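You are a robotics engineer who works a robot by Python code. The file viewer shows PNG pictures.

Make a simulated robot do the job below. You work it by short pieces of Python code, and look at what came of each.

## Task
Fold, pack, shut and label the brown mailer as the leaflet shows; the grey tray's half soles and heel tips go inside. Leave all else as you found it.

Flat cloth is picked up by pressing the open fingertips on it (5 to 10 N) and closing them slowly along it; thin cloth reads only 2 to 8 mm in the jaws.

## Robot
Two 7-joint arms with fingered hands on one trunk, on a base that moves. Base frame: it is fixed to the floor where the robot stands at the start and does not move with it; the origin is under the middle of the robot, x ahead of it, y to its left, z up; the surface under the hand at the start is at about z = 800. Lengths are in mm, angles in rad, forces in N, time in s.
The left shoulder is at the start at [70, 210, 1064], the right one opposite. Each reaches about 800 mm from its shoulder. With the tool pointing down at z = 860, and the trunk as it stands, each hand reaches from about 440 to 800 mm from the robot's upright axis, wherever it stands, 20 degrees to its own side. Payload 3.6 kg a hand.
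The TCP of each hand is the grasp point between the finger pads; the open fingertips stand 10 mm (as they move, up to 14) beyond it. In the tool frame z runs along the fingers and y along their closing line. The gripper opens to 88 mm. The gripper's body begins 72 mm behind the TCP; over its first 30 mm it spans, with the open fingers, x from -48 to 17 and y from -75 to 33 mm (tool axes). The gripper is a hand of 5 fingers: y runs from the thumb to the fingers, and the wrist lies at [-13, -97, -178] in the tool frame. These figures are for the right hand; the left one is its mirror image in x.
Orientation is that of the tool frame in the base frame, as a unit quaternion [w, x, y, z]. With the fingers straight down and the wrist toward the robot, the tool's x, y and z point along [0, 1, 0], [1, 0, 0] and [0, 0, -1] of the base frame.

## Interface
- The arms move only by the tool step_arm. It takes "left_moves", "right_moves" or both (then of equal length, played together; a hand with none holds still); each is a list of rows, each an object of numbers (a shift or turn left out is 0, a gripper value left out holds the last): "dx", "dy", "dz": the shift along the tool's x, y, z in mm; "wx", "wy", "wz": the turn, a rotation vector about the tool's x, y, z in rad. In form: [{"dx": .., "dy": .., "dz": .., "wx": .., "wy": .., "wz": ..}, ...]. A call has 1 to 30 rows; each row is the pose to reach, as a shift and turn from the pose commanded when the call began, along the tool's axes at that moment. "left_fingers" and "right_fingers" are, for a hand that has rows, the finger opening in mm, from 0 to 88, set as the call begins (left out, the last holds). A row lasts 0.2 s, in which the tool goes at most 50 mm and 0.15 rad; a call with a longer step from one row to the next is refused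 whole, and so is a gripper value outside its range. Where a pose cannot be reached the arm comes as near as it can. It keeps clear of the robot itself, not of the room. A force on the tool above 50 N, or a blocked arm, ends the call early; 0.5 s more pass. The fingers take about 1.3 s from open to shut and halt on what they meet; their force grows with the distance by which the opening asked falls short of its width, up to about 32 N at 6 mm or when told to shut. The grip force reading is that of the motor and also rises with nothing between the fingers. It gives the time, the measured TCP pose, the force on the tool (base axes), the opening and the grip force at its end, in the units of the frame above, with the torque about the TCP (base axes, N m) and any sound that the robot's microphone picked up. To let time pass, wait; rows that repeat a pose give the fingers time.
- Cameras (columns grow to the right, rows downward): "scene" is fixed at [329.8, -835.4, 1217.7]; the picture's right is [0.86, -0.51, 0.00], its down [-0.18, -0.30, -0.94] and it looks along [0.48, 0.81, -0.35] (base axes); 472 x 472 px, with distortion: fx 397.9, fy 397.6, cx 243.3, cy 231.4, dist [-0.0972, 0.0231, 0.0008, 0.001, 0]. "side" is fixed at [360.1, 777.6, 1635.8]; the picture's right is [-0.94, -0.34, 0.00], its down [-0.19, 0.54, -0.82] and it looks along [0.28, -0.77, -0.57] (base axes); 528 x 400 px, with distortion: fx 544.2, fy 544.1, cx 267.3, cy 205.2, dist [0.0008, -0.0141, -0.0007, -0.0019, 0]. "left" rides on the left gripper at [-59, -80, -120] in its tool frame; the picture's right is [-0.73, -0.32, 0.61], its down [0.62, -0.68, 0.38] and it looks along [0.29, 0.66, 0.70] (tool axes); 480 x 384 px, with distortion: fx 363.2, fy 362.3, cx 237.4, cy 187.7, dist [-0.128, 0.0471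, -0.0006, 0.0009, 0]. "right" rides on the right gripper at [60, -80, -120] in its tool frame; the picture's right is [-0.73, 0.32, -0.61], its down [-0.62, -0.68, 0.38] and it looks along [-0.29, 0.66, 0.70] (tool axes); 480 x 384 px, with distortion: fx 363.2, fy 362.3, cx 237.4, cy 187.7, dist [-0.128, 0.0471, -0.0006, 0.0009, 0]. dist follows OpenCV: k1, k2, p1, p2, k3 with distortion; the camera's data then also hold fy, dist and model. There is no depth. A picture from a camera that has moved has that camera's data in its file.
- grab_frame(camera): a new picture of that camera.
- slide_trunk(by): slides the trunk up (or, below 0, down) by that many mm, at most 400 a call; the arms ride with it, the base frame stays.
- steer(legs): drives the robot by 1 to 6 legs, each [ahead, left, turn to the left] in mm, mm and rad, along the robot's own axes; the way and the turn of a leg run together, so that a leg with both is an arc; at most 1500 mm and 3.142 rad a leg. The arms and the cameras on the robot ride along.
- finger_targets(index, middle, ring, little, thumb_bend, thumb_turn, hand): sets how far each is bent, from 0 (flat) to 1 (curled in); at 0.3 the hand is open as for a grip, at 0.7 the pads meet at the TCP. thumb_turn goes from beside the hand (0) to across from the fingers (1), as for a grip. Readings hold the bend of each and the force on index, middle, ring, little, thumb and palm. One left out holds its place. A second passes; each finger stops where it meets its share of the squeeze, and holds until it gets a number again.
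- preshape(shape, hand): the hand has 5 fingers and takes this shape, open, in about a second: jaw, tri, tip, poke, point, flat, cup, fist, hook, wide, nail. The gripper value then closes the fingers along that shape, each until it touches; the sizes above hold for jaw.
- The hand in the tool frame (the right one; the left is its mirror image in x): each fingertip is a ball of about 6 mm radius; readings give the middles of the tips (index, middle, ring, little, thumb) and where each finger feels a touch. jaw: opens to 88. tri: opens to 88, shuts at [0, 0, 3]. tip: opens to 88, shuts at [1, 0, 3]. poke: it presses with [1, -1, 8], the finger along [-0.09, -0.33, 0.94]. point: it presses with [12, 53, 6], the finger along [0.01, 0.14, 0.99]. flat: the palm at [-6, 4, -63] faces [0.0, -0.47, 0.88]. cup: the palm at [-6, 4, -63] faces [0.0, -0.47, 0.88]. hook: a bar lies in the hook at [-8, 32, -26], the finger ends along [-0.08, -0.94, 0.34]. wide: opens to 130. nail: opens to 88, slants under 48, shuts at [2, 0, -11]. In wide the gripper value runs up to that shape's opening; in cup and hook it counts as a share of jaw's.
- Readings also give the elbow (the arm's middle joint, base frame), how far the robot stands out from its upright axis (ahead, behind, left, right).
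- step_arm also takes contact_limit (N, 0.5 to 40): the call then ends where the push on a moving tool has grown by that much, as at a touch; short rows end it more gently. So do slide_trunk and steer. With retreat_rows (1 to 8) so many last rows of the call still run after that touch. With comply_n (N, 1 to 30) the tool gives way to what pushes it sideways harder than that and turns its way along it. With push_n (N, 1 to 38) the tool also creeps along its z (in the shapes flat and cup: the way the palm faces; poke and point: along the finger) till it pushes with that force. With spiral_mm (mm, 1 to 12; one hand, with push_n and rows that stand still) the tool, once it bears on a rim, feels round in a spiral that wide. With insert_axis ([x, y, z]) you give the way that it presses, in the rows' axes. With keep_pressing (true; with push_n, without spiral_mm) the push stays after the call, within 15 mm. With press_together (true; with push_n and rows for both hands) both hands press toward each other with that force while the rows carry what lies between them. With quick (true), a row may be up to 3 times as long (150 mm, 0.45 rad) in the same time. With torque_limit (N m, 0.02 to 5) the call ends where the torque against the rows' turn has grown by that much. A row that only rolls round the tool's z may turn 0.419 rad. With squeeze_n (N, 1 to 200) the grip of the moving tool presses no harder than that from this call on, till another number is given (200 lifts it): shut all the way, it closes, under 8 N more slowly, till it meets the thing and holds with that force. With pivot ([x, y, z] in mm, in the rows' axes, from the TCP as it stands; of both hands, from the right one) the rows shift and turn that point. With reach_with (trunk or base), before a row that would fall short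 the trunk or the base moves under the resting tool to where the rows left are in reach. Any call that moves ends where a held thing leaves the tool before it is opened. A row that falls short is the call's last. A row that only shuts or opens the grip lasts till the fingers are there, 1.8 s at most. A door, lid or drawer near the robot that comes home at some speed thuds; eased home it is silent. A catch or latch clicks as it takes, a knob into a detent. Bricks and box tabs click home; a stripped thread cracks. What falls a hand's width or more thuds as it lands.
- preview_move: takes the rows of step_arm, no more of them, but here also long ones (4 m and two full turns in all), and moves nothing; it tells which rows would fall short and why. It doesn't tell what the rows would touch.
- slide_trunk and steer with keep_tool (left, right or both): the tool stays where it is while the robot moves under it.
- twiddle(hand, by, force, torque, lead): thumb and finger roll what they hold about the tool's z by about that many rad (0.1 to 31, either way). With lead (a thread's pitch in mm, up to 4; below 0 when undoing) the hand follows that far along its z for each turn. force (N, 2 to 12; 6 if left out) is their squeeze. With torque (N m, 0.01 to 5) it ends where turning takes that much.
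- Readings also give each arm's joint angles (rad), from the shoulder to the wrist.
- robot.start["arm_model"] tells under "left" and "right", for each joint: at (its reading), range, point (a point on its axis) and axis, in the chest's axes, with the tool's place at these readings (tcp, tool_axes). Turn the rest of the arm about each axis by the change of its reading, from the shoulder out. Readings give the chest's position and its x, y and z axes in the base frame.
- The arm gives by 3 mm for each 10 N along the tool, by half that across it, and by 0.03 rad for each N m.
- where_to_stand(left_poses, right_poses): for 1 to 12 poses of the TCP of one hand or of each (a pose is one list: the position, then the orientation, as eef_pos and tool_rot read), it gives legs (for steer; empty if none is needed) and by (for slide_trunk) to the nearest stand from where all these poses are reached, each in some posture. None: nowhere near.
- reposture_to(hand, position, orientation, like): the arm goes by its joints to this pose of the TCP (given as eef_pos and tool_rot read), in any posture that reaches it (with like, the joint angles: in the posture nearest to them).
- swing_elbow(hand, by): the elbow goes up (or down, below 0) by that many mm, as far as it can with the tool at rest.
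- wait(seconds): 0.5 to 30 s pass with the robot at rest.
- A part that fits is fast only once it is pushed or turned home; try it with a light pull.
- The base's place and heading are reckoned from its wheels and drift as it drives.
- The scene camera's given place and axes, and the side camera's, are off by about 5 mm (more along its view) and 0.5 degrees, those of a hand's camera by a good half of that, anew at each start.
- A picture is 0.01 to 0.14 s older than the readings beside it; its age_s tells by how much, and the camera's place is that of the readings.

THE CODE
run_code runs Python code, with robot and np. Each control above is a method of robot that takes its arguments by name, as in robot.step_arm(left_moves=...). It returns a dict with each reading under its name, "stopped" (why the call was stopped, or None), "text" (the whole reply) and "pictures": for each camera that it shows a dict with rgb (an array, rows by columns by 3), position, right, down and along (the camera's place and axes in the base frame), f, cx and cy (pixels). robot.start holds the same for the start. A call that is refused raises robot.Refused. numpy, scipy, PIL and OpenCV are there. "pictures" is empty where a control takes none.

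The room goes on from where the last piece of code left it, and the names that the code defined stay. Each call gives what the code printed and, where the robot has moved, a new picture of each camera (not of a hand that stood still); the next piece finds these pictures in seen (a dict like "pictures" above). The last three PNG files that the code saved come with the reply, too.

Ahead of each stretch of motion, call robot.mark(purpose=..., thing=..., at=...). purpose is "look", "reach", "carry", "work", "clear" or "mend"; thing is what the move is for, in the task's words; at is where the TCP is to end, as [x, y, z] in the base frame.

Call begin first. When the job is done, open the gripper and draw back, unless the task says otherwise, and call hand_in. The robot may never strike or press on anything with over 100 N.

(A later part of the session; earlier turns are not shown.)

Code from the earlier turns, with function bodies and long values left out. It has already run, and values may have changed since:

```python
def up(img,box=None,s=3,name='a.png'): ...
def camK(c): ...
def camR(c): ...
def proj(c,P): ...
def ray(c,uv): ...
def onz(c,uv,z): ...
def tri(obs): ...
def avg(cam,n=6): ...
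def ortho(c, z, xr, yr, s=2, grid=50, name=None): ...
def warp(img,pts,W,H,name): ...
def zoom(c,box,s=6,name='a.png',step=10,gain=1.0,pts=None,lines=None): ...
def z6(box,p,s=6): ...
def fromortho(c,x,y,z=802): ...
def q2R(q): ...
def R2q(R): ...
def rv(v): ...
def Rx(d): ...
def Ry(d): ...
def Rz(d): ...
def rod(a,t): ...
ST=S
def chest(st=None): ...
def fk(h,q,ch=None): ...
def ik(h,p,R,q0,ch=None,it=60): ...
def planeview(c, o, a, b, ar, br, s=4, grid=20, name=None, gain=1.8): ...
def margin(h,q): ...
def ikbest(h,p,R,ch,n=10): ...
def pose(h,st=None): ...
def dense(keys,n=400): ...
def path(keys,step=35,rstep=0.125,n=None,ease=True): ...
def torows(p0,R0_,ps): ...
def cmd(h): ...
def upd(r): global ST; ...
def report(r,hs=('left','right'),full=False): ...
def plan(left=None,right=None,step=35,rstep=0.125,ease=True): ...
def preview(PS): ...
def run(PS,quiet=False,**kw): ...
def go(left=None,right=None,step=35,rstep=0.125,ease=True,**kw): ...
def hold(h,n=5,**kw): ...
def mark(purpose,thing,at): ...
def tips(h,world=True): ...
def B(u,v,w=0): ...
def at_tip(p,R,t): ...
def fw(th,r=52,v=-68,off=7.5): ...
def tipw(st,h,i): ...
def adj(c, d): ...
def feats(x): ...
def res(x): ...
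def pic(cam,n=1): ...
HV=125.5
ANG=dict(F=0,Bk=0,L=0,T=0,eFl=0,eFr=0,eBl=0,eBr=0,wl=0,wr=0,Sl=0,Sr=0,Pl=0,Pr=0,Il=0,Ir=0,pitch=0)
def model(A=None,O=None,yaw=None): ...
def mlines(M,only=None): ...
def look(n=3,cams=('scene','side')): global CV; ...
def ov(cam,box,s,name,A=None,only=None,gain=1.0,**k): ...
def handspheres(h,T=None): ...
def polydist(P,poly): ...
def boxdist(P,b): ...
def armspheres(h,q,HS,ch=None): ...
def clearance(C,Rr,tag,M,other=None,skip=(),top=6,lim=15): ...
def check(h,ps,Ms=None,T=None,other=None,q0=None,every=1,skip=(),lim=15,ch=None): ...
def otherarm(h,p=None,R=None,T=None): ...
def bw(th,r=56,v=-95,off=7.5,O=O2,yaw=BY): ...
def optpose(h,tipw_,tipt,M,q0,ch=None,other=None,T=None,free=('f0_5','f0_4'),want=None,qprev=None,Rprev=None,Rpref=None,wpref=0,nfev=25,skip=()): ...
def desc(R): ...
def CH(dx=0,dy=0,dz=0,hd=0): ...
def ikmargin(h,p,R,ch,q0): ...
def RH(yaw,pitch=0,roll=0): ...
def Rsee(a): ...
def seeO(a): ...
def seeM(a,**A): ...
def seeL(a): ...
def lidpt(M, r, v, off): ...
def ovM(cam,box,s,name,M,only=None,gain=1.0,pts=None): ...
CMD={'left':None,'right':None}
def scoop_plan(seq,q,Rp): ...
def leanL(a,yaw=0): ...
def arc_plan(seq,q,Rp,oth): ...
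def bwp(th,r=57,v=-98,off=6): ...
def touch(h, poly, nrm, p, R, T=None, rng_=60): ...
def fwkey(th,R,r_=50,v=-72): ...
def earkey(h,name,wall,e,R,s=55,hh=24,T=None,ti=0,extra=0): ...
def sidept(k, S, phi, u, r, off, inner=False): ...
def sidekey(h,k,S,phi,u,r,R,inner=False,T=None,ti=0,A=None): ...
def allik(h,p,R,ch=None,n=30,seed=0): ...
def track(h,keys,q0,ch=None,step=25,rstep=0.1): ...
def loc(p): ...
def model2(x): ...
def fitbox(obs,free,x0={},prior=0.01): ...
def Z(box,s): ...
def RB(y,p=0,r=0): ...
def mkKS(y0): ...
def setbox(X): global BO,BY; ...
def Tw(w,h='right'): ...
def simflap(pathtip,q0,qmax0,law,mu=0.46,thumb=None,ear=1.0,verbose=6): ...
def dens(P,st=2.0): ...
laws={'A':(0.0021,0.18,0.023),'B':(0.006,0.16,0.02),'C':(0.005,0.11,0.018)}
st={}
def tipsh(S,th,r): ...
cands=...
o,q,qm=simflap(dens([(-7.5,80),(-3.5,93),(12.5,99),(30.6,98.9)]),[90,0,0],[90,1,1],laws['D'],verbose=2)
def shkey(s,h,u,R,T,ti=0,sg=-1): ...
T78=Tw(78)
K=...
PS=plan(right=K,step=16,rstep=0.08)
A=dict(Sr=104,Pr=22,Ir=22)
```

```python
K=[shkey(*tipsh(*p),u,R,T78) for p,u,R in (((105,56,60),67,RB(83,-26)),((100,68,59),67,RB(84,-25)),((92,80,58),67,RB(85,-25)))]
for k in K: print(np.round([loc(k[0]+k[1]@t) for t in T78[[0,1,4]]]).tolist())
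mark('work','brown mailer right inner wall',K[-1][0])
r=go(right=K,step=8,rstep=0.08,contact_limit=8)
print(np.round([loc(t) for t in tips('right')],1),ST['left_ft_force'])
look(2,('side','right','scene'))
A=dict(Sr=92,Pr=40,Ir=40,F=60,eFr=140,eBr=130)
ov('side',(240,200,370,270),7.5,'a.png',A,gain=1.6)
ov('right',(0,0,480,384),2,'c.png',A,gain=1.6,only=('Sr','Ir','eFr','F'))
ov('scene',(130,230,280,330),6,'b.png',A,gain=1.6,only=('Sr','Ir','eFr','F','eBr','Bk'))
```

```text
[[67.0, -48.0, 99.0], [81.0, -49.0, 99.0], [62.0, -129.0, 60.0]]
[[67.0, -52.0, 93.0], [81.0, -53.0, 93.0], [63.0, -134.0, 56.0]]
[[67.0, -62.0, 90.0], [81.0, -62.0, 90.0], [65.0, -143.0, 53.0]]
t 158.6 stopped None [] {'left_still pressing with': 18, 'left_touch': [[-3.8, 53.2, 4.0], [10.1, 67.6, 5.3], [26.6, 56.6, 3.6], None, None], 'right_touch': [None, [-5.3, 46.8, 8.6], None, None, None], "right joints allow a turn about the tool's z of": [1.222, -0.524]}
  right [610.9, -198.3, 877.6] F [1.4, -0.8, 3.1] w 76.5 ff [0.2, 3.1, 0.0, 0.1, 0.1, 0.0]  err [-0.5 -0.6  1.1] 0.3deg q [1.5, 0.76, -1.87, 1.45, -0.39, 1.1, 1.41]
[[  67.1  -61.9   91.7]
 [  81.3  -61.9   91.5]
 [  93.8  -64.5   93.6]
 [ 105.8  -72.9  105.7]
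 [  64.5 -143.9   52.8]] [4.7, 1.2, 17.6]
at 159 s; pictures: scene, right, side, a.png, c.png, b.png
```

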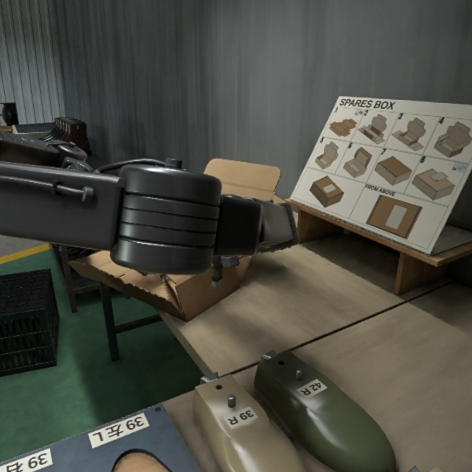

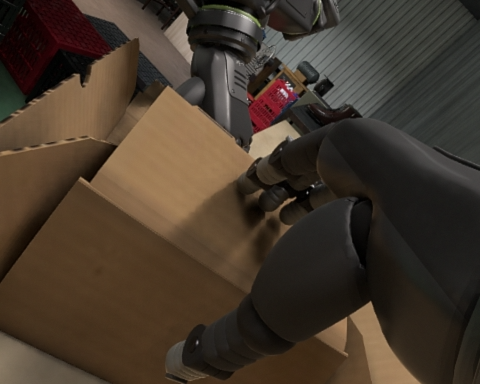

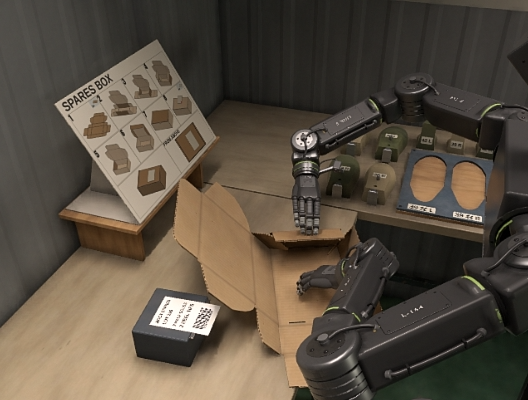

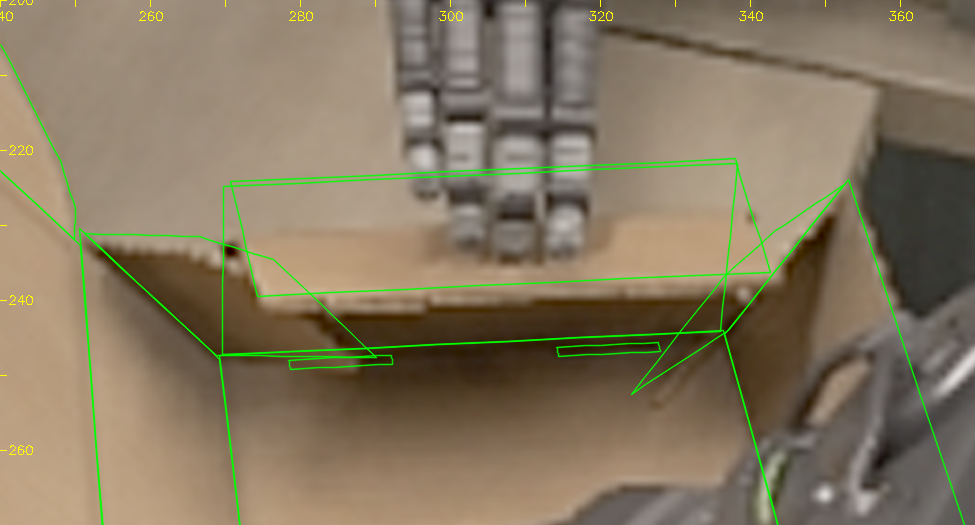

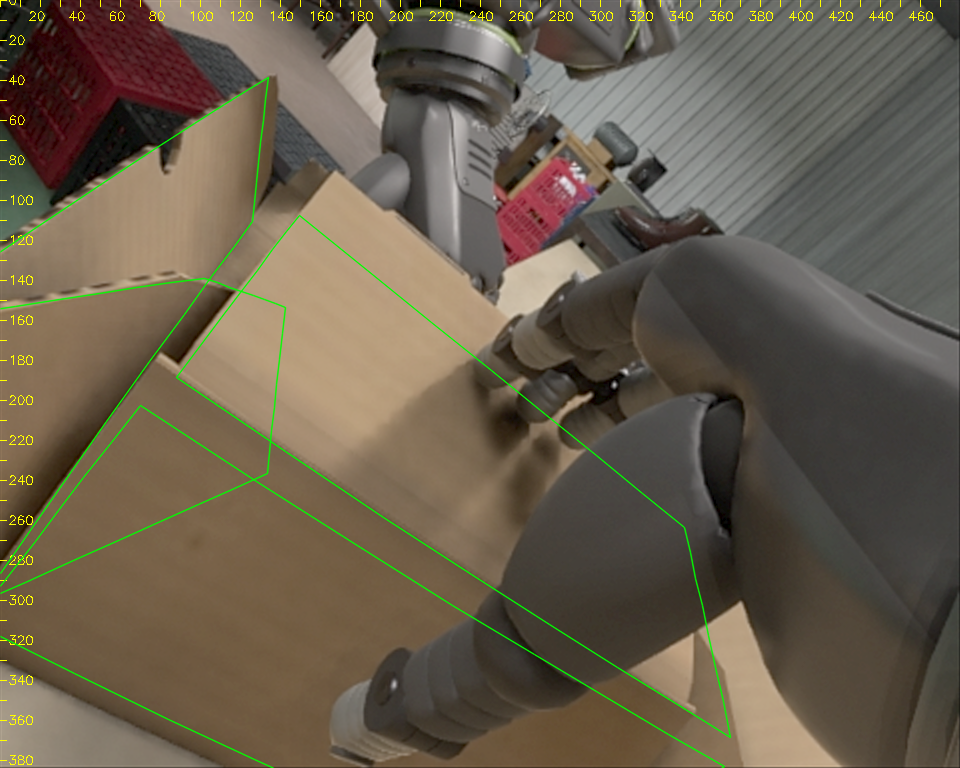

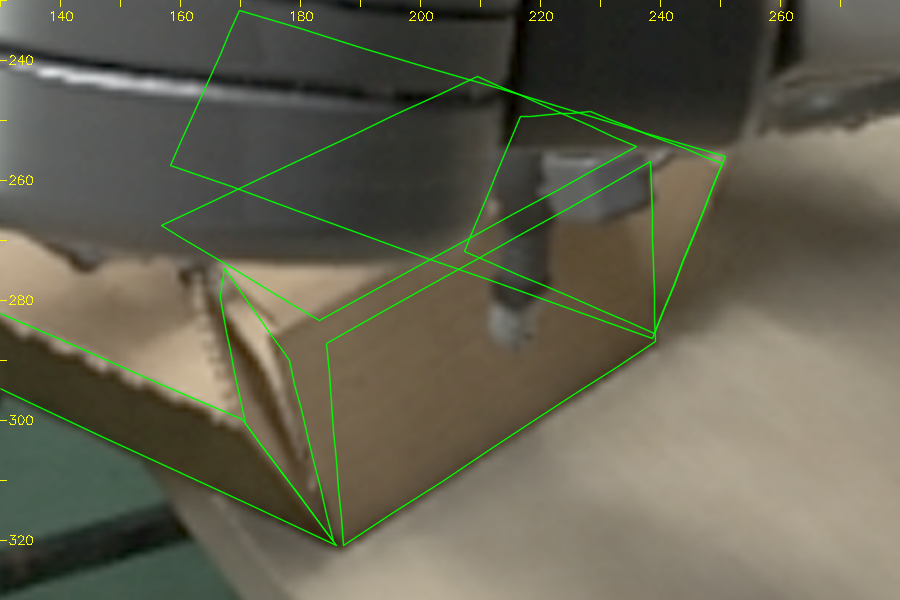

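```python
look(3,('side','right','scene'))
zoom(CV['side'],(240,200,370,270),7.5,'a.png',gain=1.6)
a=Z((240,200),7.5); c=Z((0,0),2); b=Z((130,230),6)
obs=[('side','base',2,a(222,356)),('side','Ir',1,a(781,279)),('side','Ir',2,a(261,306)),('side','Sr',1,a(750,216)),
('side','eBr',1,a(358,372)),('side','eFr',1,a(654,409)),('side','F',2,a(840,190)),('side','Bk',2,a(84,240)),
('right','Ir',1,c(333,174)),('right','Sr',1,c(162,355)),('right','eFl',3,c(275,77)),('right','eFr',3,c(180,274)),('right','Sr',2,c(695,708)),('scene','Sr',1,b(268,332)),('scene','base',3,b(338,546)),('scene','base',2,b(654,342))]
X=fitbox(obs,['x','y','yaw','F','Bk','eFr','eBr','Sr','Pr','Ir'],dict(Sr=110,Pr=27,Ir=27,eFr=140,eBr=135,F=60),prior=0.05)
M=model2(X); ovM('right',(0,0,480,384),2,'c.png',M,gain=1.5,only=('Sr','Ir','eFr','F','eFl'))
print(ST['left_shape'],desc(pose('left')[1]),ST['left_joint angles'])
```

```text
{'x': 506.7, 'y': -130.7, 'yaw': 23.7, 'F': 59.2, 'Bk': 49.0, 'eFr': 146.0, 'eBr': 135.9, 'Sr': 108.6, 'Pr': 23.3, 'Ir': 29.4}
[[-0.1, -0.4], [0.4, 0.6], [0.2, -0.1], [-0.0, -0.7], [0.3, 0.2], [-0.2, 0.1], [1.8, -1.1], [-1.4, -1.1], [-0.2, -0.8], [0.9, 0.4], [1.1, -0.9], [0.5, -2.0], [-0.6, -0.3], [1.4, 0.4], [-0.1, 0.2], [0.4, -0.2]]
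fingers yaw -22 pitch -2 roll -0 [1.187, 0.695, -1.735, 2.304, 0.391, -1.312, 1.407]
at 159 s; pictures: a.png, c.png
```

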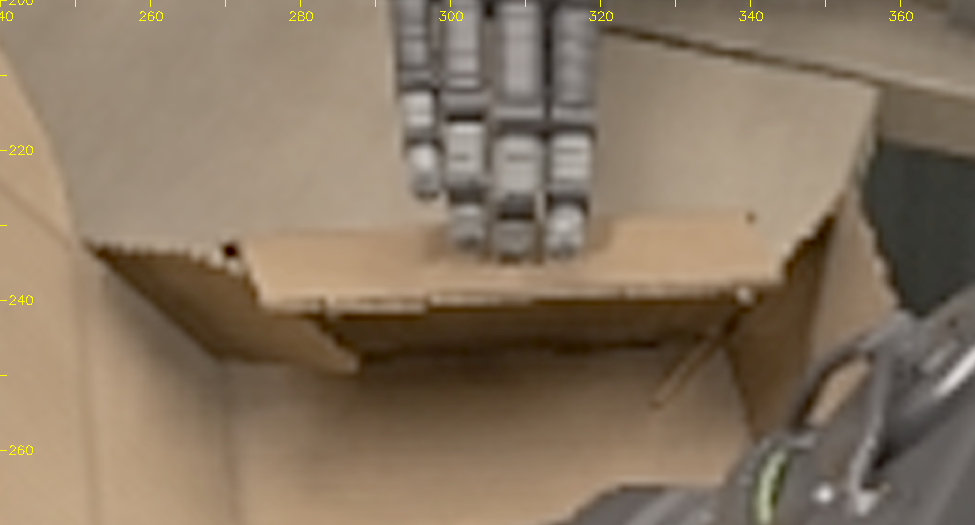

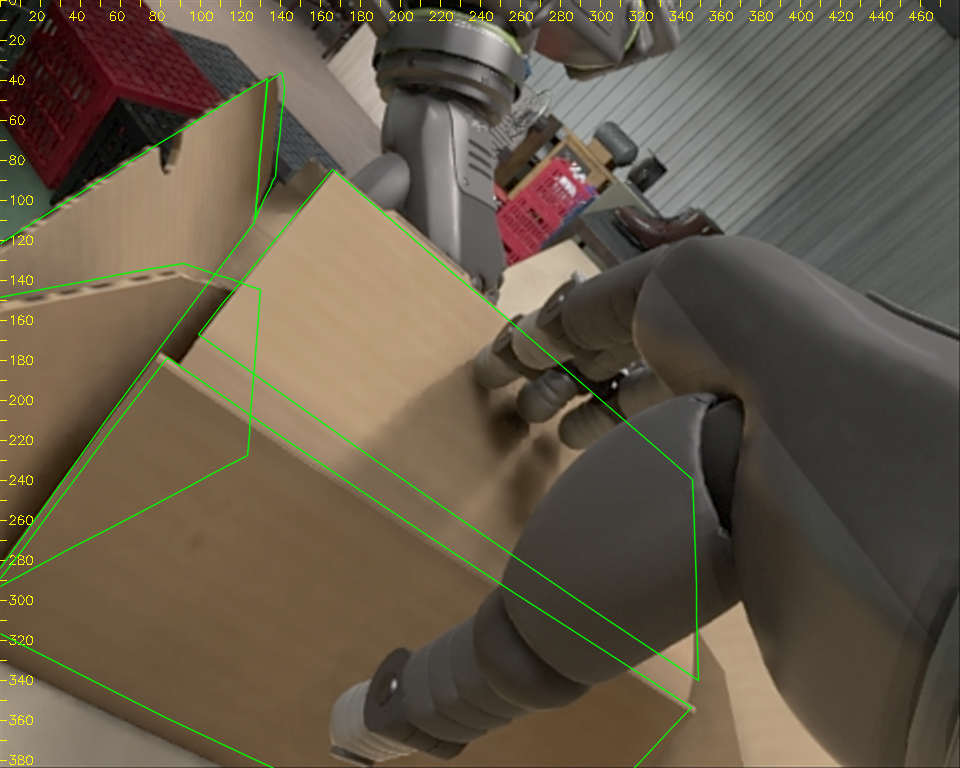

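```python
setbox(X)
TWl=Tw(130,'left'); oR=otherarm('right'); TL=np.array(ST['left_fingertips'])
def lk(u,v,w,R,T=TWl,ti=1): return at_tip(B(u,v,w),R,T[ti])
pL,RL=pose('left')
L1=[(pL+[0,0,20],RL),lk(92,20,30,RB(-22,28),TL)]
L1[-1]=lk(92,16,34,RB(-20,30))
L2=[lk(85,15,22,RB(-14,20)),lk(84,15,10,RB(-14,14))]
L3=[lk(84,15,6,RB(-28,17)),lk(84,15,6,RB(-44,21))]
P=plan(left=L1,step=30); check('left',P['left'],model(),TL,oR,lim=25,skip=('base','table'))
for k,F in zip([L1[-1]]+L2+L3,(59,59,59,70,90)):
    print(np.round([loc(k[0]+k[1]@t) for t in TWl]).tolist(),end=' '); check('left',[k],model(dict(F=F,Sr=108 if F<60 else 92)),TWl,oR,lim=25,skip=('base','table'))
preview(plan(left=L1+L2+L3,step=30))
```

```text
0 [535. -55. 818.] ik 0/0 m0.09 j6 []
1 [535. -56. 833.] ik 0/0 m0.03 j6 []
2 [534. -58. 843.] ik 0/0 m0.04 j6 []
3 [532. -63. 851.] ik 0/0 m0.03 j6 []
4 [529. -69. 857.] ik 0/0 m0.03 j6 []
5 [525. -77. 861.] ik 0/0 m0.03 j6 []
6 [521. -87. 863.] ik 0/0 m0.03 j6 [(24.3, 'Ir', 'f4_5')]
7 [519. -92. 863.] ik 0/0 m0.03 j6 [(22.9, 'Ir', 'f4_5')]
[[88.0, 3.0, 36.0], [92.0, 16.0, 34.0], [99.0, 28.0, 37.0], [107.0, 43.0, 55.0], [-25.0, 49.0, 106.0]] 0 [519. -92. 863.] ik 0/0 m0.03 j6 []
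[[83.0, 1.0, 24.0], [85.0, 15.0, 22.0], [90.0, 28.0, 25.0], [94.0, 44.0, 43.0], [-45.0, 38.0, 72.0]] 0 [ 511. -103.  839.] ik 0/0 m0.03 j6 [(8.2, 'F', 'f4_5')]
[[81.0, 1.0, 12.0], [84.0, 15.0, 10.0], [88.0, 28.0, 14.0], [91.0, 44.0, 31.0], [-50.0, 40.0, 46.0]] 0 [ 509. -104.  820.] ik 0/0 m0.06 j6 [(-2.4, 'F', 'f4_4')]
[[78.0, 2.0, 8.0], [84.0, 15.0, 6.0], [92.0, 27.0, 10.0], [99.0, 41.0, 27.0], [-39.0, 70.0, 49.0]] 0 [506. -87. 819.] ik 0/0 m0.06 j6 [(-2.6, 'F', 'f4_3')]
[[75.0, 4.0, 8.0], [84.0, 15.0, 6.0], [95.0, 24.0, 9.0], [106.0, 35.0, 27.0], [-16.0, 100.0, 59.0]] 0 [509. -67. 824.] ik 0/0 m0.04 j6 [(0.5, 'F', 'f4_3'), (21.8, 'eFl', 'f4_5')]
15 rows; every row is in reach
left fingertips at the last pose, as now bent (base frame): [[551.0, -90.0, 796.0], [565.0, -78.0, 793.0], [560.0, -65.0, 797.0], [565.0, -52.0, 813.0], [535.0, -109.0, 836.0]]
at 159 s; pictures: scene, side
```

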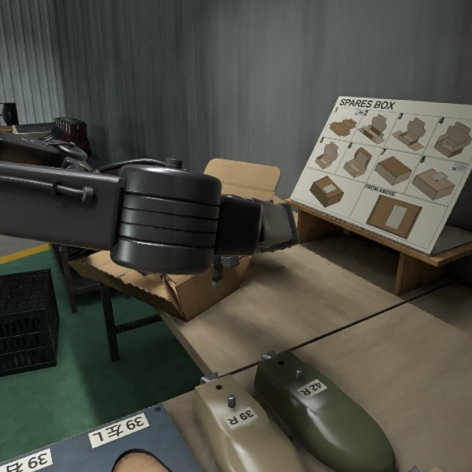

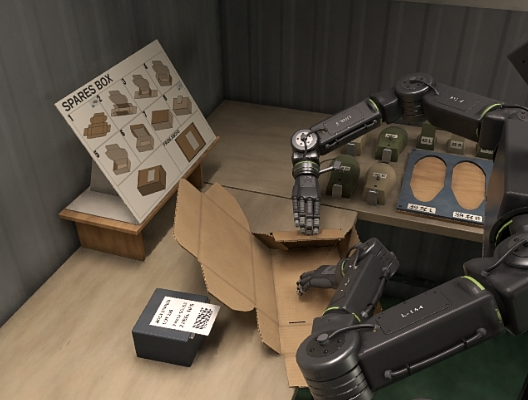

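```python
L2=[lk(82,15,22,RB(-14,22)),lk(81,15,10,RB(-14,18))]
print([np.round([loc(k[0]+k[1]@t) for t in TWl[[1,4]]]).tolist() for k in L2])
mark('reach','brown mailer front wall',L2[-1][0])
CMD['left']=None
r=go(left=L1,step=30)
r=upd(robot.preshape(shape='wide',hand='left')); report(r)
CMD['left']=None
print(np.round([loc(t) for t in tips('left')]),np.round([loc(t) for t in tips('right')]))
look(2,('side','right','left'))
ov('side',(240,200,400,330),6,'a.png',gain=1.4)
ov('right',(0,0,480,384),2,'c.png',gain=1.6,only=('Sr','Ir','eFr','F','eFl'))
```

```text
[[[82.0, 15.0, 22.0], [-46.0, 38.0, 77.0]], [[81.0, 15.0, 10.0], [-51.0, 39.0, 56.0]]]
t 160.7 stopped None [] {'right_touch': [None, [-6.0, 46.6, 10.4], None, None, None], "left joints allow a turn about the tool's z of": [2.269, -1.222]}
  left [516.3, -93.0, 855.9] F [0.5, 0.1, 0.7] w 31.2 ff [0.1, 0.0, 0.1, 0.0, 0.0, 0.0]  err [-2.3 -0.7 -7. ] 2.8deg q [1.65, 0.38, -1.86, 1.97, 1.46, -1.32, 1.66]
t 161.6 stopped None [] {'right_touch': [None, [-6.0, 45.9, 10.6], None, None, None]}
  left [516.5, -93.2, 856.0] F [-0.8, -0.4, 0.7] w 108.3 ff [0.0, 0.1, 0.0, 0.0, 0.0, 0.0]  err [-2.1 -0.9 -6.9] 2.8deg q [1.65, 0.38, -1.86, 1.97, 1.46, -1.32, 1.66]
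  right [612.1, -198.9, 877.5] F [-0.1, -0.4, 3.0] w 76.8 ff [0.1, 3.2, 0.0, 0.0, 0.1, 0.0]  err [ 0.7 -1.2  1. ] 0.3deg q [1.5, 0.76, -1.86, 1.45, -0.39, 1.1, 1.41]
[[ 84.   4.  26.]
 [ 88.  17.  24.]
 [ 94.  30.  27.]
 [101.  43.  44.]
 [-26.  45.  99.]] [[  68.  -63.   92.]
 [  81.  -64.   91.]
 [  95.  -65.   94.]
 [ 107.  -74.  106.]
 [  66. -145.   53.]]
at 162 s; pictures: scene, left, side, a.png, c.png
```

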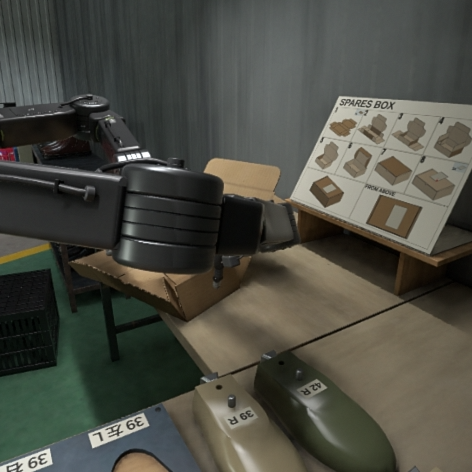

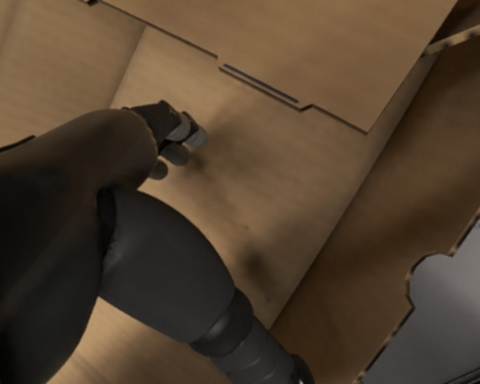

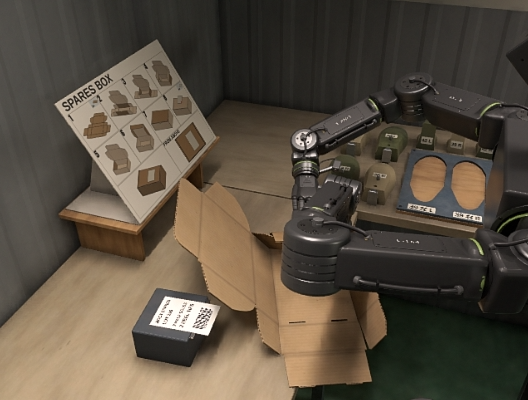

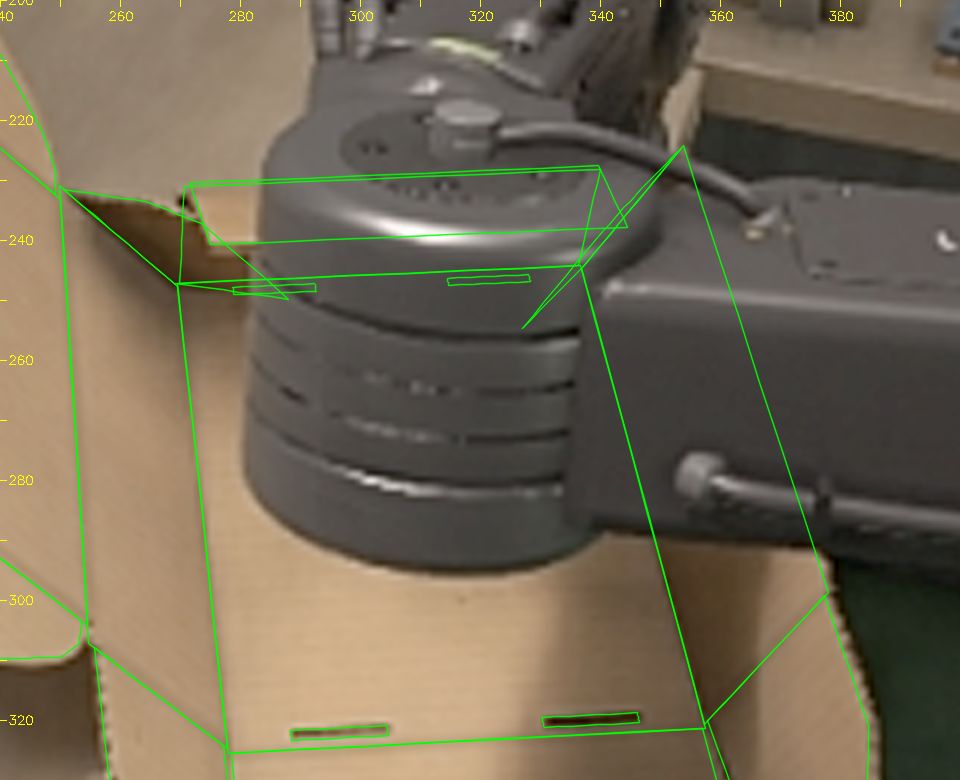

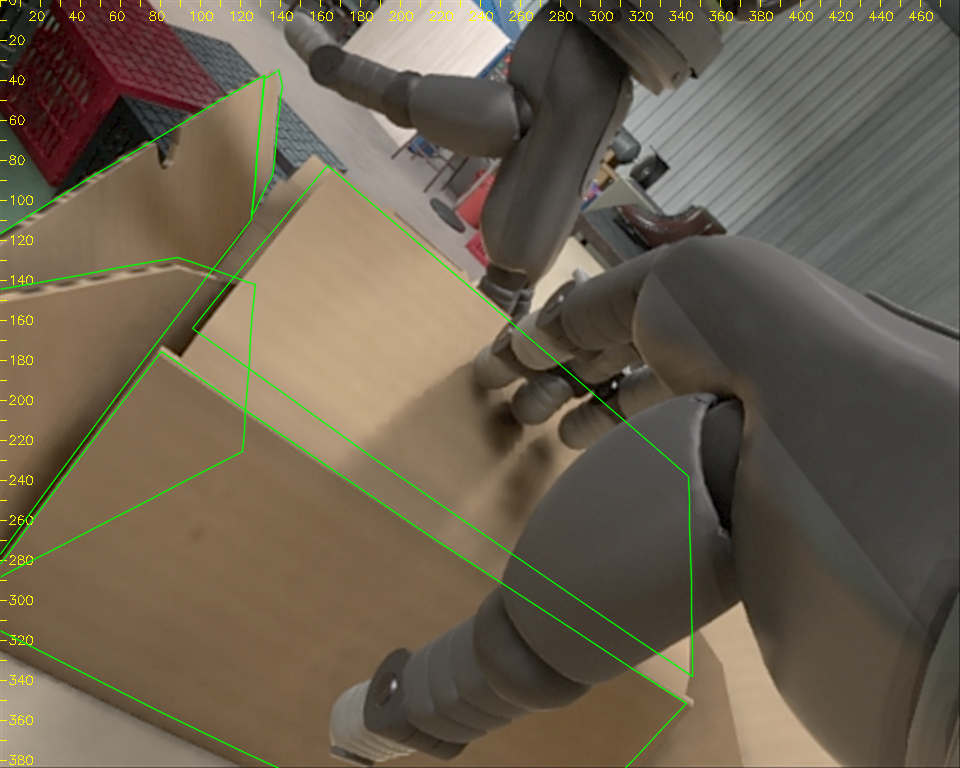

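```python
L2=[lk(80,15,22,RB(-14,23)),lk(79,15,9,RB(-14,18))]
r=go(left=L2,step=12,left_fingers=130)
r=hold('left',4,push_n=15,keep_pressing=True)
print(np.round([loc(t) for t in tips('left')]),ST['left_fingertips'],ST['left_touch'])
look(2,('right','left'))
ov('right',(0,0,300,240),3,'c.png',gain=1.6,only=('Sr','Ir','eFr','F','eFl'))
ov('left',(0,0,480,384),2,'a.png',gain=1.6,only=('Sr','Ir','eFr','F','base'))
```

```text
t 163.4 stopped None [] {'left_touch': [None, None, None, None, [-1.3, -57.9, -16.4]], 'right_touch': [None, [-6.0, 47.1, 9.7], None, None, None], "left joints allow a turn about the tool's z of": [1.222, -1.571]}
  left [503.5, -107.8, 825.4] F [-3.1, -0.8, 6.1] w 129.1 ff [0.0, 0.0, 0.0, 0.1, 6.9, 0.1]  err [-1.5 -1.9  1.9] 0.5deg q [1.78, 0.21, -2.09, 2.1, 1.19, -1.22, 2.16]
t 164.8 stopped None [] {'left_mean force': [-2.49, -0.92, 7.16], 'left_still pressing with': 15, 'left_touch': [None, [8.3, 75.8, -6.8], None, None, [1.1, -62.5, -12.7]], 'right_mean force': [0.6, -0.36, 2.28], 'right_touch': [None, [-5.8, 46.5, 10.4], None, None, None], "left joints allow a turn about the tool's z of": [1.222, -1.745]}
  left [504.3, -107.8, 818.8] F [-2.4, -0.9, 9.3] w 129.5 ff [0.0, 5.1, 0.1, 0.1, 4.6, 0.0]  q [1.76, 0.2, -2.1, 2.11, 1.15, -1.23, 2.19]
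[[ 75.  -1.   7.]
 [ 79.  13.   5.]
 [ 84.  26.   8.]
 [ 85.  41.  27.]
 [-55.  37.  49.]] [[-5.6, 71.1, -12.3], [8.7, 71.9, -11.0], [22.8, 72.4, -14.2], [37.7, 64.6, -31.7], [-0.6, -70.9, -12.8]] [None, [8.3, 75.8, -6.8], None, None, [1.1, -62.5, -12.7]]
at 165 s; pictures: scene, left, side, c.png, a.png
```

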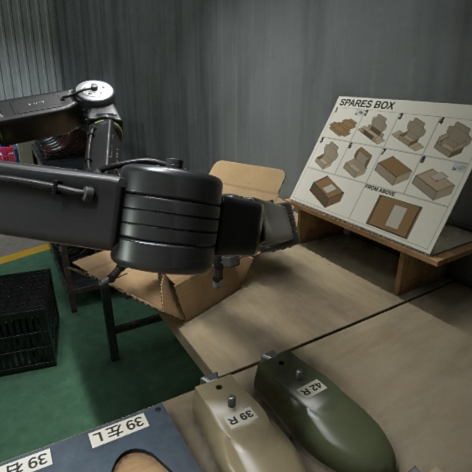

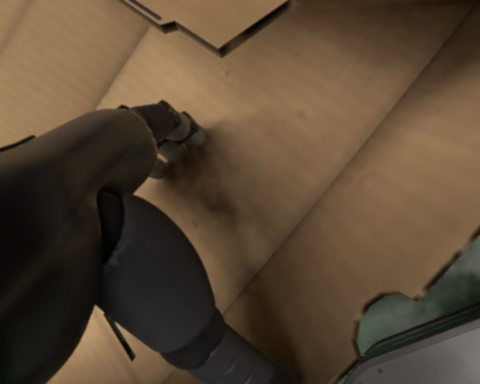

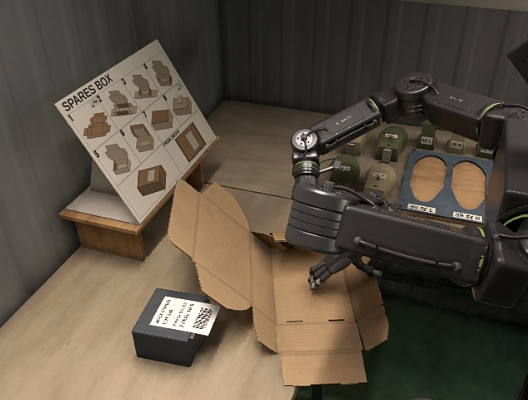

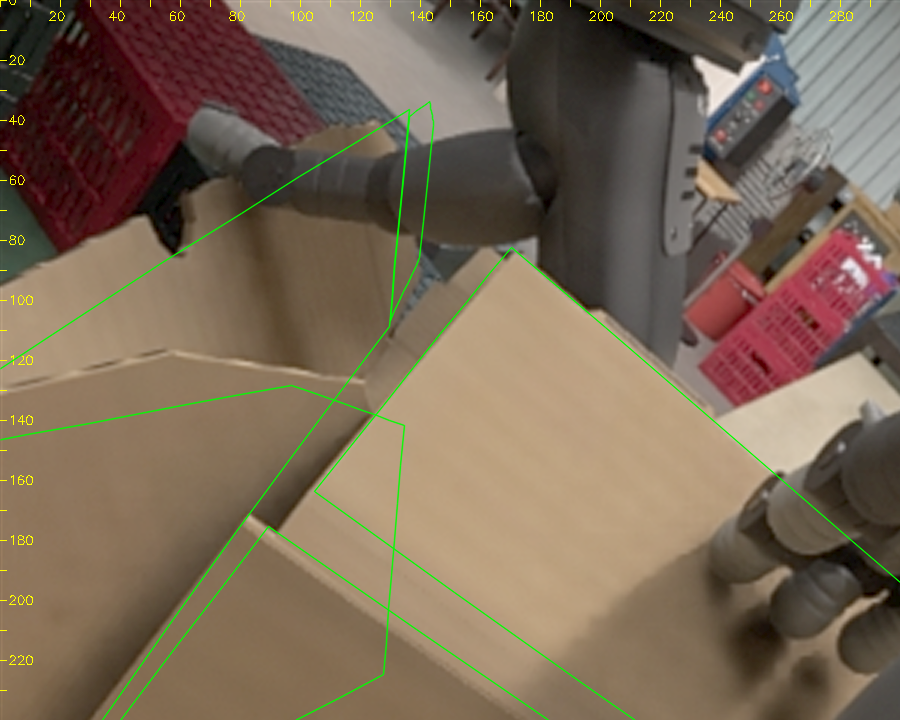

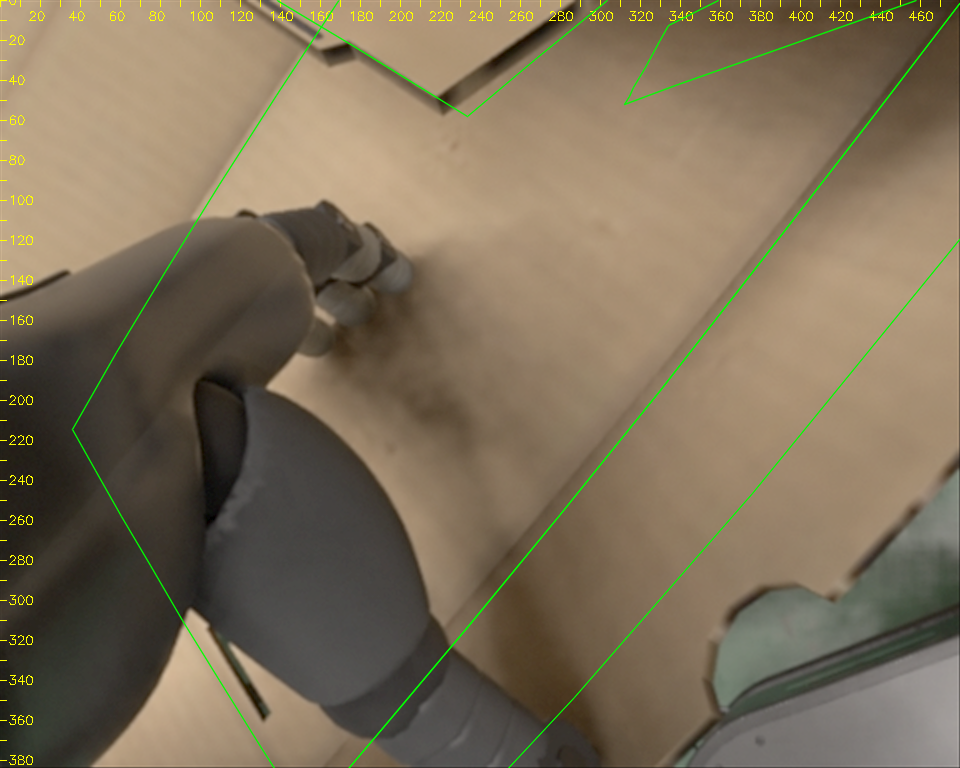

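```python
look(3,('side','right','left','scene'))
laws['E']=(0.006,0.14,0.025)
hist=[(-7.5,80),(-3.5,93),(12.5,99),(30.6,98.9),(25.5,120),(28.5,134),(50.5,125),(68.5,113),(77.5,100),(73.5,94),(63.5,91.5)]
for n,e in (('B',1),('C',0.8),('E',0.9)):
    o,q,qm=simflap(dens(hist,2.5),[90,0,0],[90,1,1],laws[n],ear=e,verbose=0); print(n,np.round(o[[len(o)//2,-14,-1]]).tolist())
    simflap(dens([(63.5,91.5),(48,104),(30,113),(22,116)],2.5),q,qm,laws[n],ear=e,verbose=6)
zoom(CV['side'],(160,170,400,400),4,'a.png')
zoom(CV['scene'],(60,150,300,330),4,'b.png',gain=1.4)
```

```text
B [[28.0, 131.0, 96.0, 20.0, 58.0, 1.0], [66.0, 114.0, 104.0, 40.0, 61.0, 2.0], [64.0, 92.0, 94.0, 75.0, 56.0, 3.0]]
[[64, 92, 94, 75, 56, 3], [57, 97, 90, 73, 56, 2], [48, 104, 87, 68, 55, 2], [41, 107, 86, 64, 52, 2], [32, 112, 86, 55, 49, 2], [22, 116, 85, 45, 47, 2]]
C [[28.0, 131.0, 97.0, 17.0, 58.0, 1.0], [66.0, 114.0, 107.0, 36.0, 59.0, 2.0], [64.0, 92.0, 108.0, 53.0, 42.0, 3.0]]
[[64, 92, 108, 53, 42, 2], [57, 97, 105, 49, 42, 2], [48, 104, 102, 41, 41, 1], [41, 107, 100, 39, 41, 1], [32, 112, 97, 33, 41, 1], [22, 116, 93, 29, 43, 1]]
E [[28.0, 131.0, 97.0, 17.0, 58.0, 1.0], [66.0, 114.0, 107.0, 36.0, 59.0, 2.0], [64.0, 92.0, 109.0, 51.0, 41.0, 3.0]]
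[[64, 92, 109, 51, 41, 3], [57, 97, 106, 47, 41, 2], [48, 104, 104, 38, 41, 2], [41, 107, 101, 36, 41, 2], [32, 112, 98, 31, 41, 1], [22, 116, 93, 28, 42, 1]]
at 165 s; pictures: a.png, b.png
```

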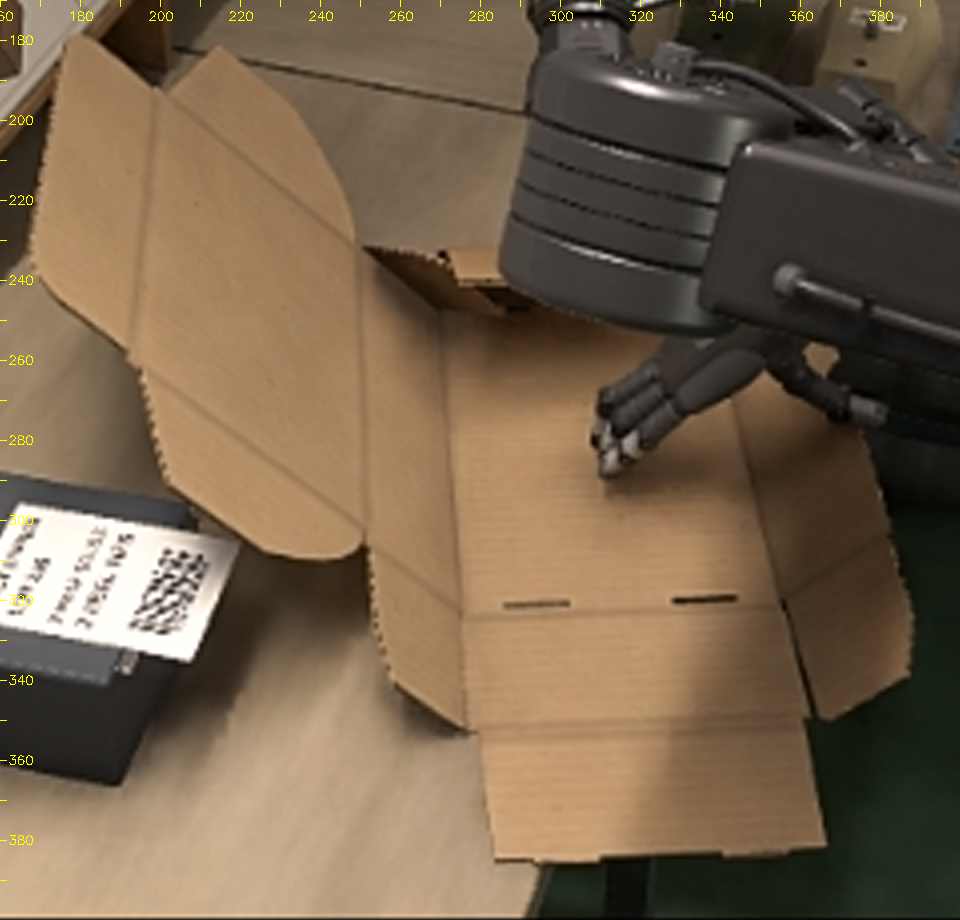

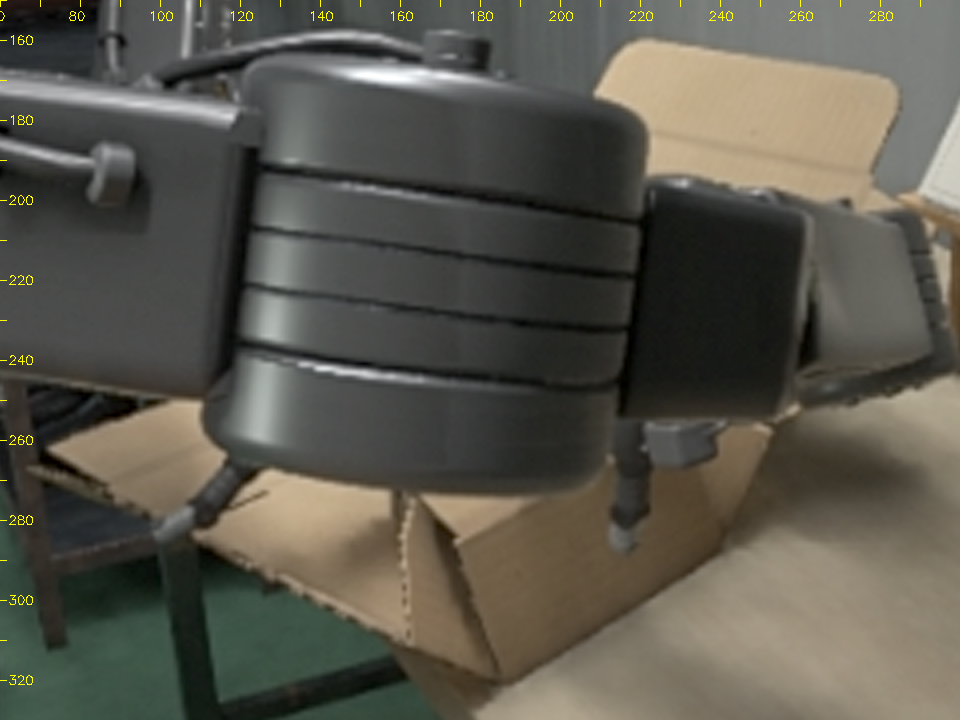

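```python
a=Z((160,170),4); b=Z((60,150),4)
obs=[('side','slot0l',None,a(705,599)),('side','slot1l',None,a(537,604)),('side','Il',1,a(826,846)),('side','Il',2,a(495,860)),('side','Bk',2,a(360,246)),('side','L',2,a(165,92)),('side','wr',5,a(219,46)),('side','eBl',1,a(468,731)),('side','eFl',2,a(908,674)),
('scene','base',3,b(499,680)),('scene','F',2,b(410,642)),('scene','Sr',1,b(456,542)),('scene','base',2,b(722,548))]
X=fitbox(obs,['x','y','yaw','F','Bk','Sr','eFl'],dict(F=42),prior=0.05); setbox(X)
CMD['right']=None
K=[shkey(s,h,u,R,T78) for s,h,u,R in ((46,105,67,RB(84,-27)),(22,115,66,RB(83,-28)),(-26,116,64,RB(82,-29)))]
PS=plan(right=K,step=25); preview(PS)
mark('mend','brown mailer right side wall',K[-1][0])
r=run(PS)
look(2,('side','right','scene'))
A=dict(Sr=74,Pr=8,Ir=10,eFr=82,eBr=80)
ov('scene',(60,150,300,330),4,'b.png',A,gain=1.4)
ov('right',(0,0,480,384),2,'c.png',A,gain=1.6,only=('Sr','Ir','eFr','F','eFl'))
```

```text
{'x': 507.9, 'y': -129.4, 'yaw': 22.5, 'F': 42.9, 'Bk': 47.8, 'Sr': 112.1, 'eFl': -6.1}
[[0.2, 0.3], [0.2, 0.5], [0.2, 0.2], [-0.3, 0.1], [-0.2, -1.2], [-1.0, -1.3], [-0.2, -0.1], [0.3, 0.2], [-0.1, 0.1], [0.9, 1.3], [-0.4, -0.2], [0.0, 0.2], [-0.4, 0.4]]
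5 rows; every row is in reach
right fingertips at the last pose, as now bent (base frame): [[624.0, -243.0, 919.0], [639.0, -239.0, 919.0], [651.0, -237.0, 922.0], [665.0, -242.0, 933.0], [649.0, -319.0, 876.0]]
t 167.2 stopped None [] {'left_still pressing with': 15, 'left_touch': [None, [8.0, 75.8, -5.8], None, None, [0.3, -64.6, -11.1]], 'right_touch': [[8.8, 49.4, 7.6], None, None, None, None], "right joints allow a turn about the tool's z of": [1.396, 0.0]}
  right [639.0, -280.2, 899.0] F [0.8, 0.5, -0.3] w 77.2 ff [0.3, 0.0, 0.1, 0.1, 0.0, 0.0]  err [-0.9  1.9 -0.5] 0.4deg q [1.49, 0.86, -1.81, 1.25, -0.33, 1.32, 1.34]
at 167 s; pictures: scene, right, side, b.png, c.png
```

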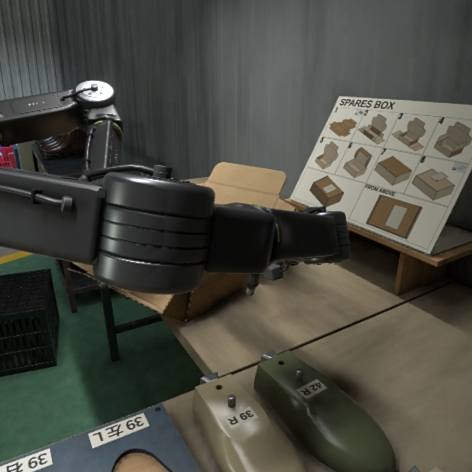

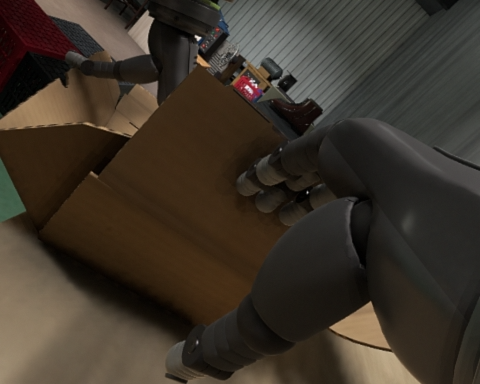

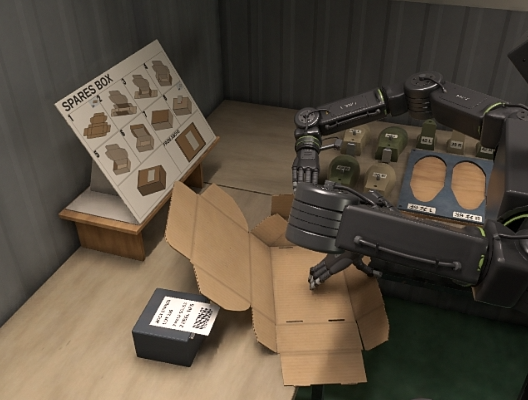

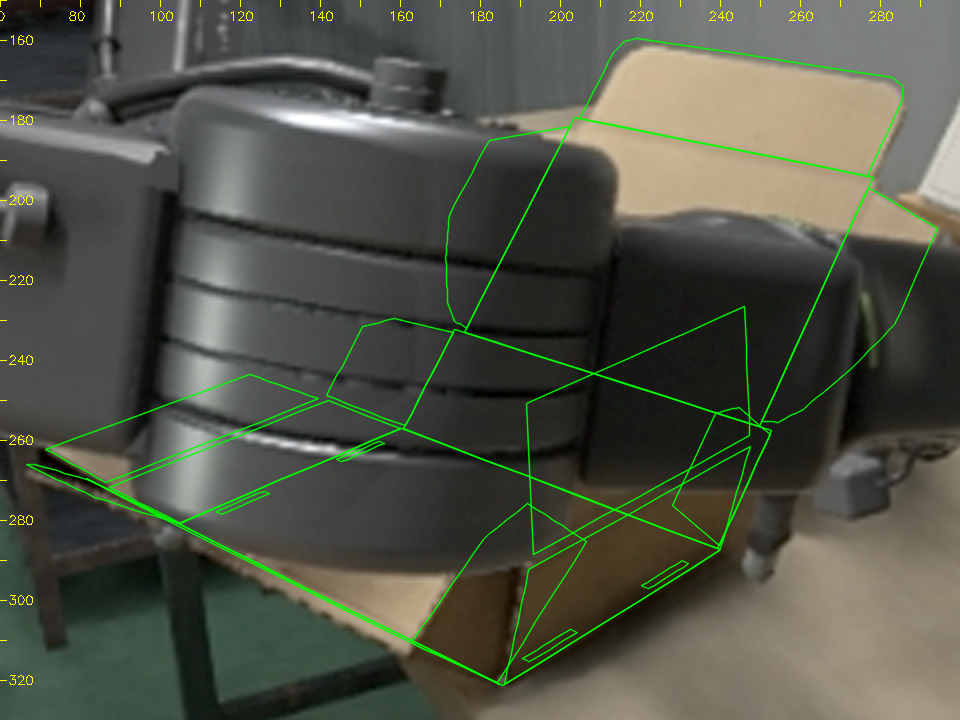

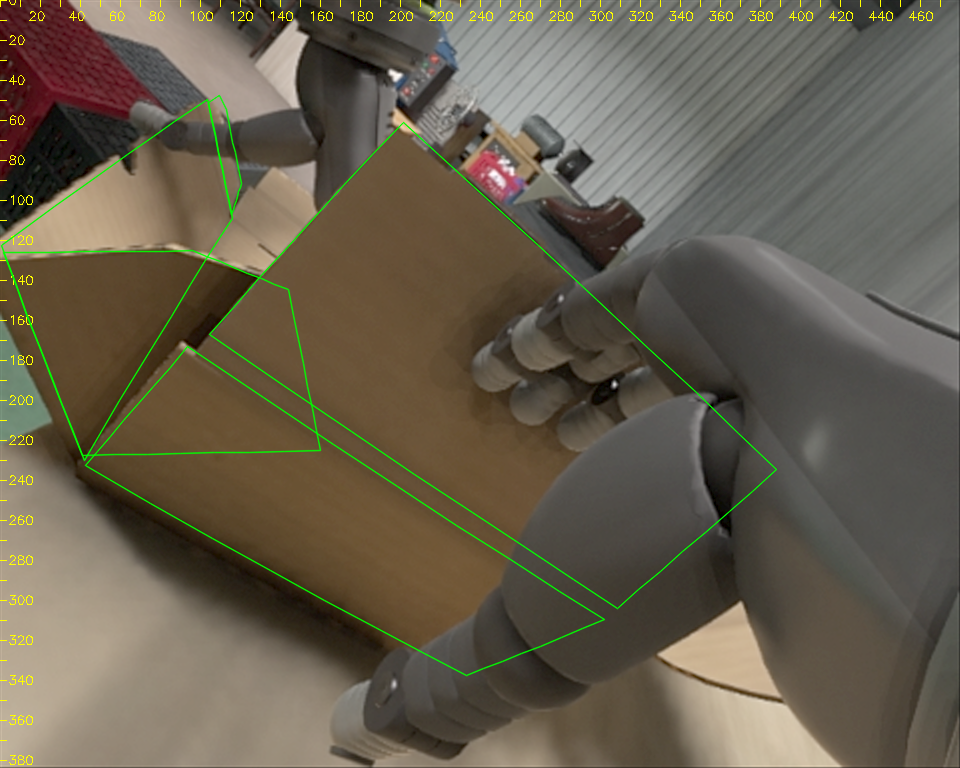

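```python
ANG.update(Sr=74,Pr=7,Ir=9,eFr=82,eBr=80,F=49)
CMD['left']=None
pL,RL=pose('left'); T75=Tw(75,'left')
Rg=RB(-3,17,-18)
L1=[(pL+[-6,0,28],RL),(B(-28,40,64),Rg)]; L2=[(B(-30,40,35),Rg)]; L3=[(B(0,40,45),RB(-3,22,-18)),(B(45,30,45),RB(-3,22,-18))]
for k in (L1[-1],L2[0]): print(np.round([loc(k[0]+k[1]@t) for t in T75]).tolist())
preview(plan(left=L1+L2+L3,step=30))
check('left',L1+L2,model(),T75,otherarm('right'),lim=25,skip=('table',))
```

```text
[[12.0, 32.0, 51.0], [12.0, 46.0, 46.0], [13.0, 60.0, 45.0], [16.0, 76.0, 53.0], [-70.0, 42.0, 75.0]]
[[10.0, 32.0, 22.0], [10.0, 46.0, 17.0], [11.0, 60.0, 16.0], [14.0, 76.0, 24.0], [-72.0, 42.0, 46.0]]
9 rows; every row is in reach
left fingertips at the last pose, as now bent (base frame): [[604.0, -60.0, 824.0], [599.0, -48.0, 820.0], [594.0, -35.0, 818.0], [586.0, -16.0, 831.0], [480.0, -99.0, 880.0]]
0 [ 497. -109.  846.] ik 0/0 m0.14 j6 [(-4.4, 'F', 'f4_5'), (21.6, 'base', 'f1_5')]
1 [ 467. -103.  867.] ik 0/0 m0.09 j4 []
2 [ 465. -104.  838.] ik 0/0 m0.12 j4 [(8.6, 'base', 'f2_5'), (11.3, 'F', 'f2_5')]
at 167 s; pictures: scene, side
```

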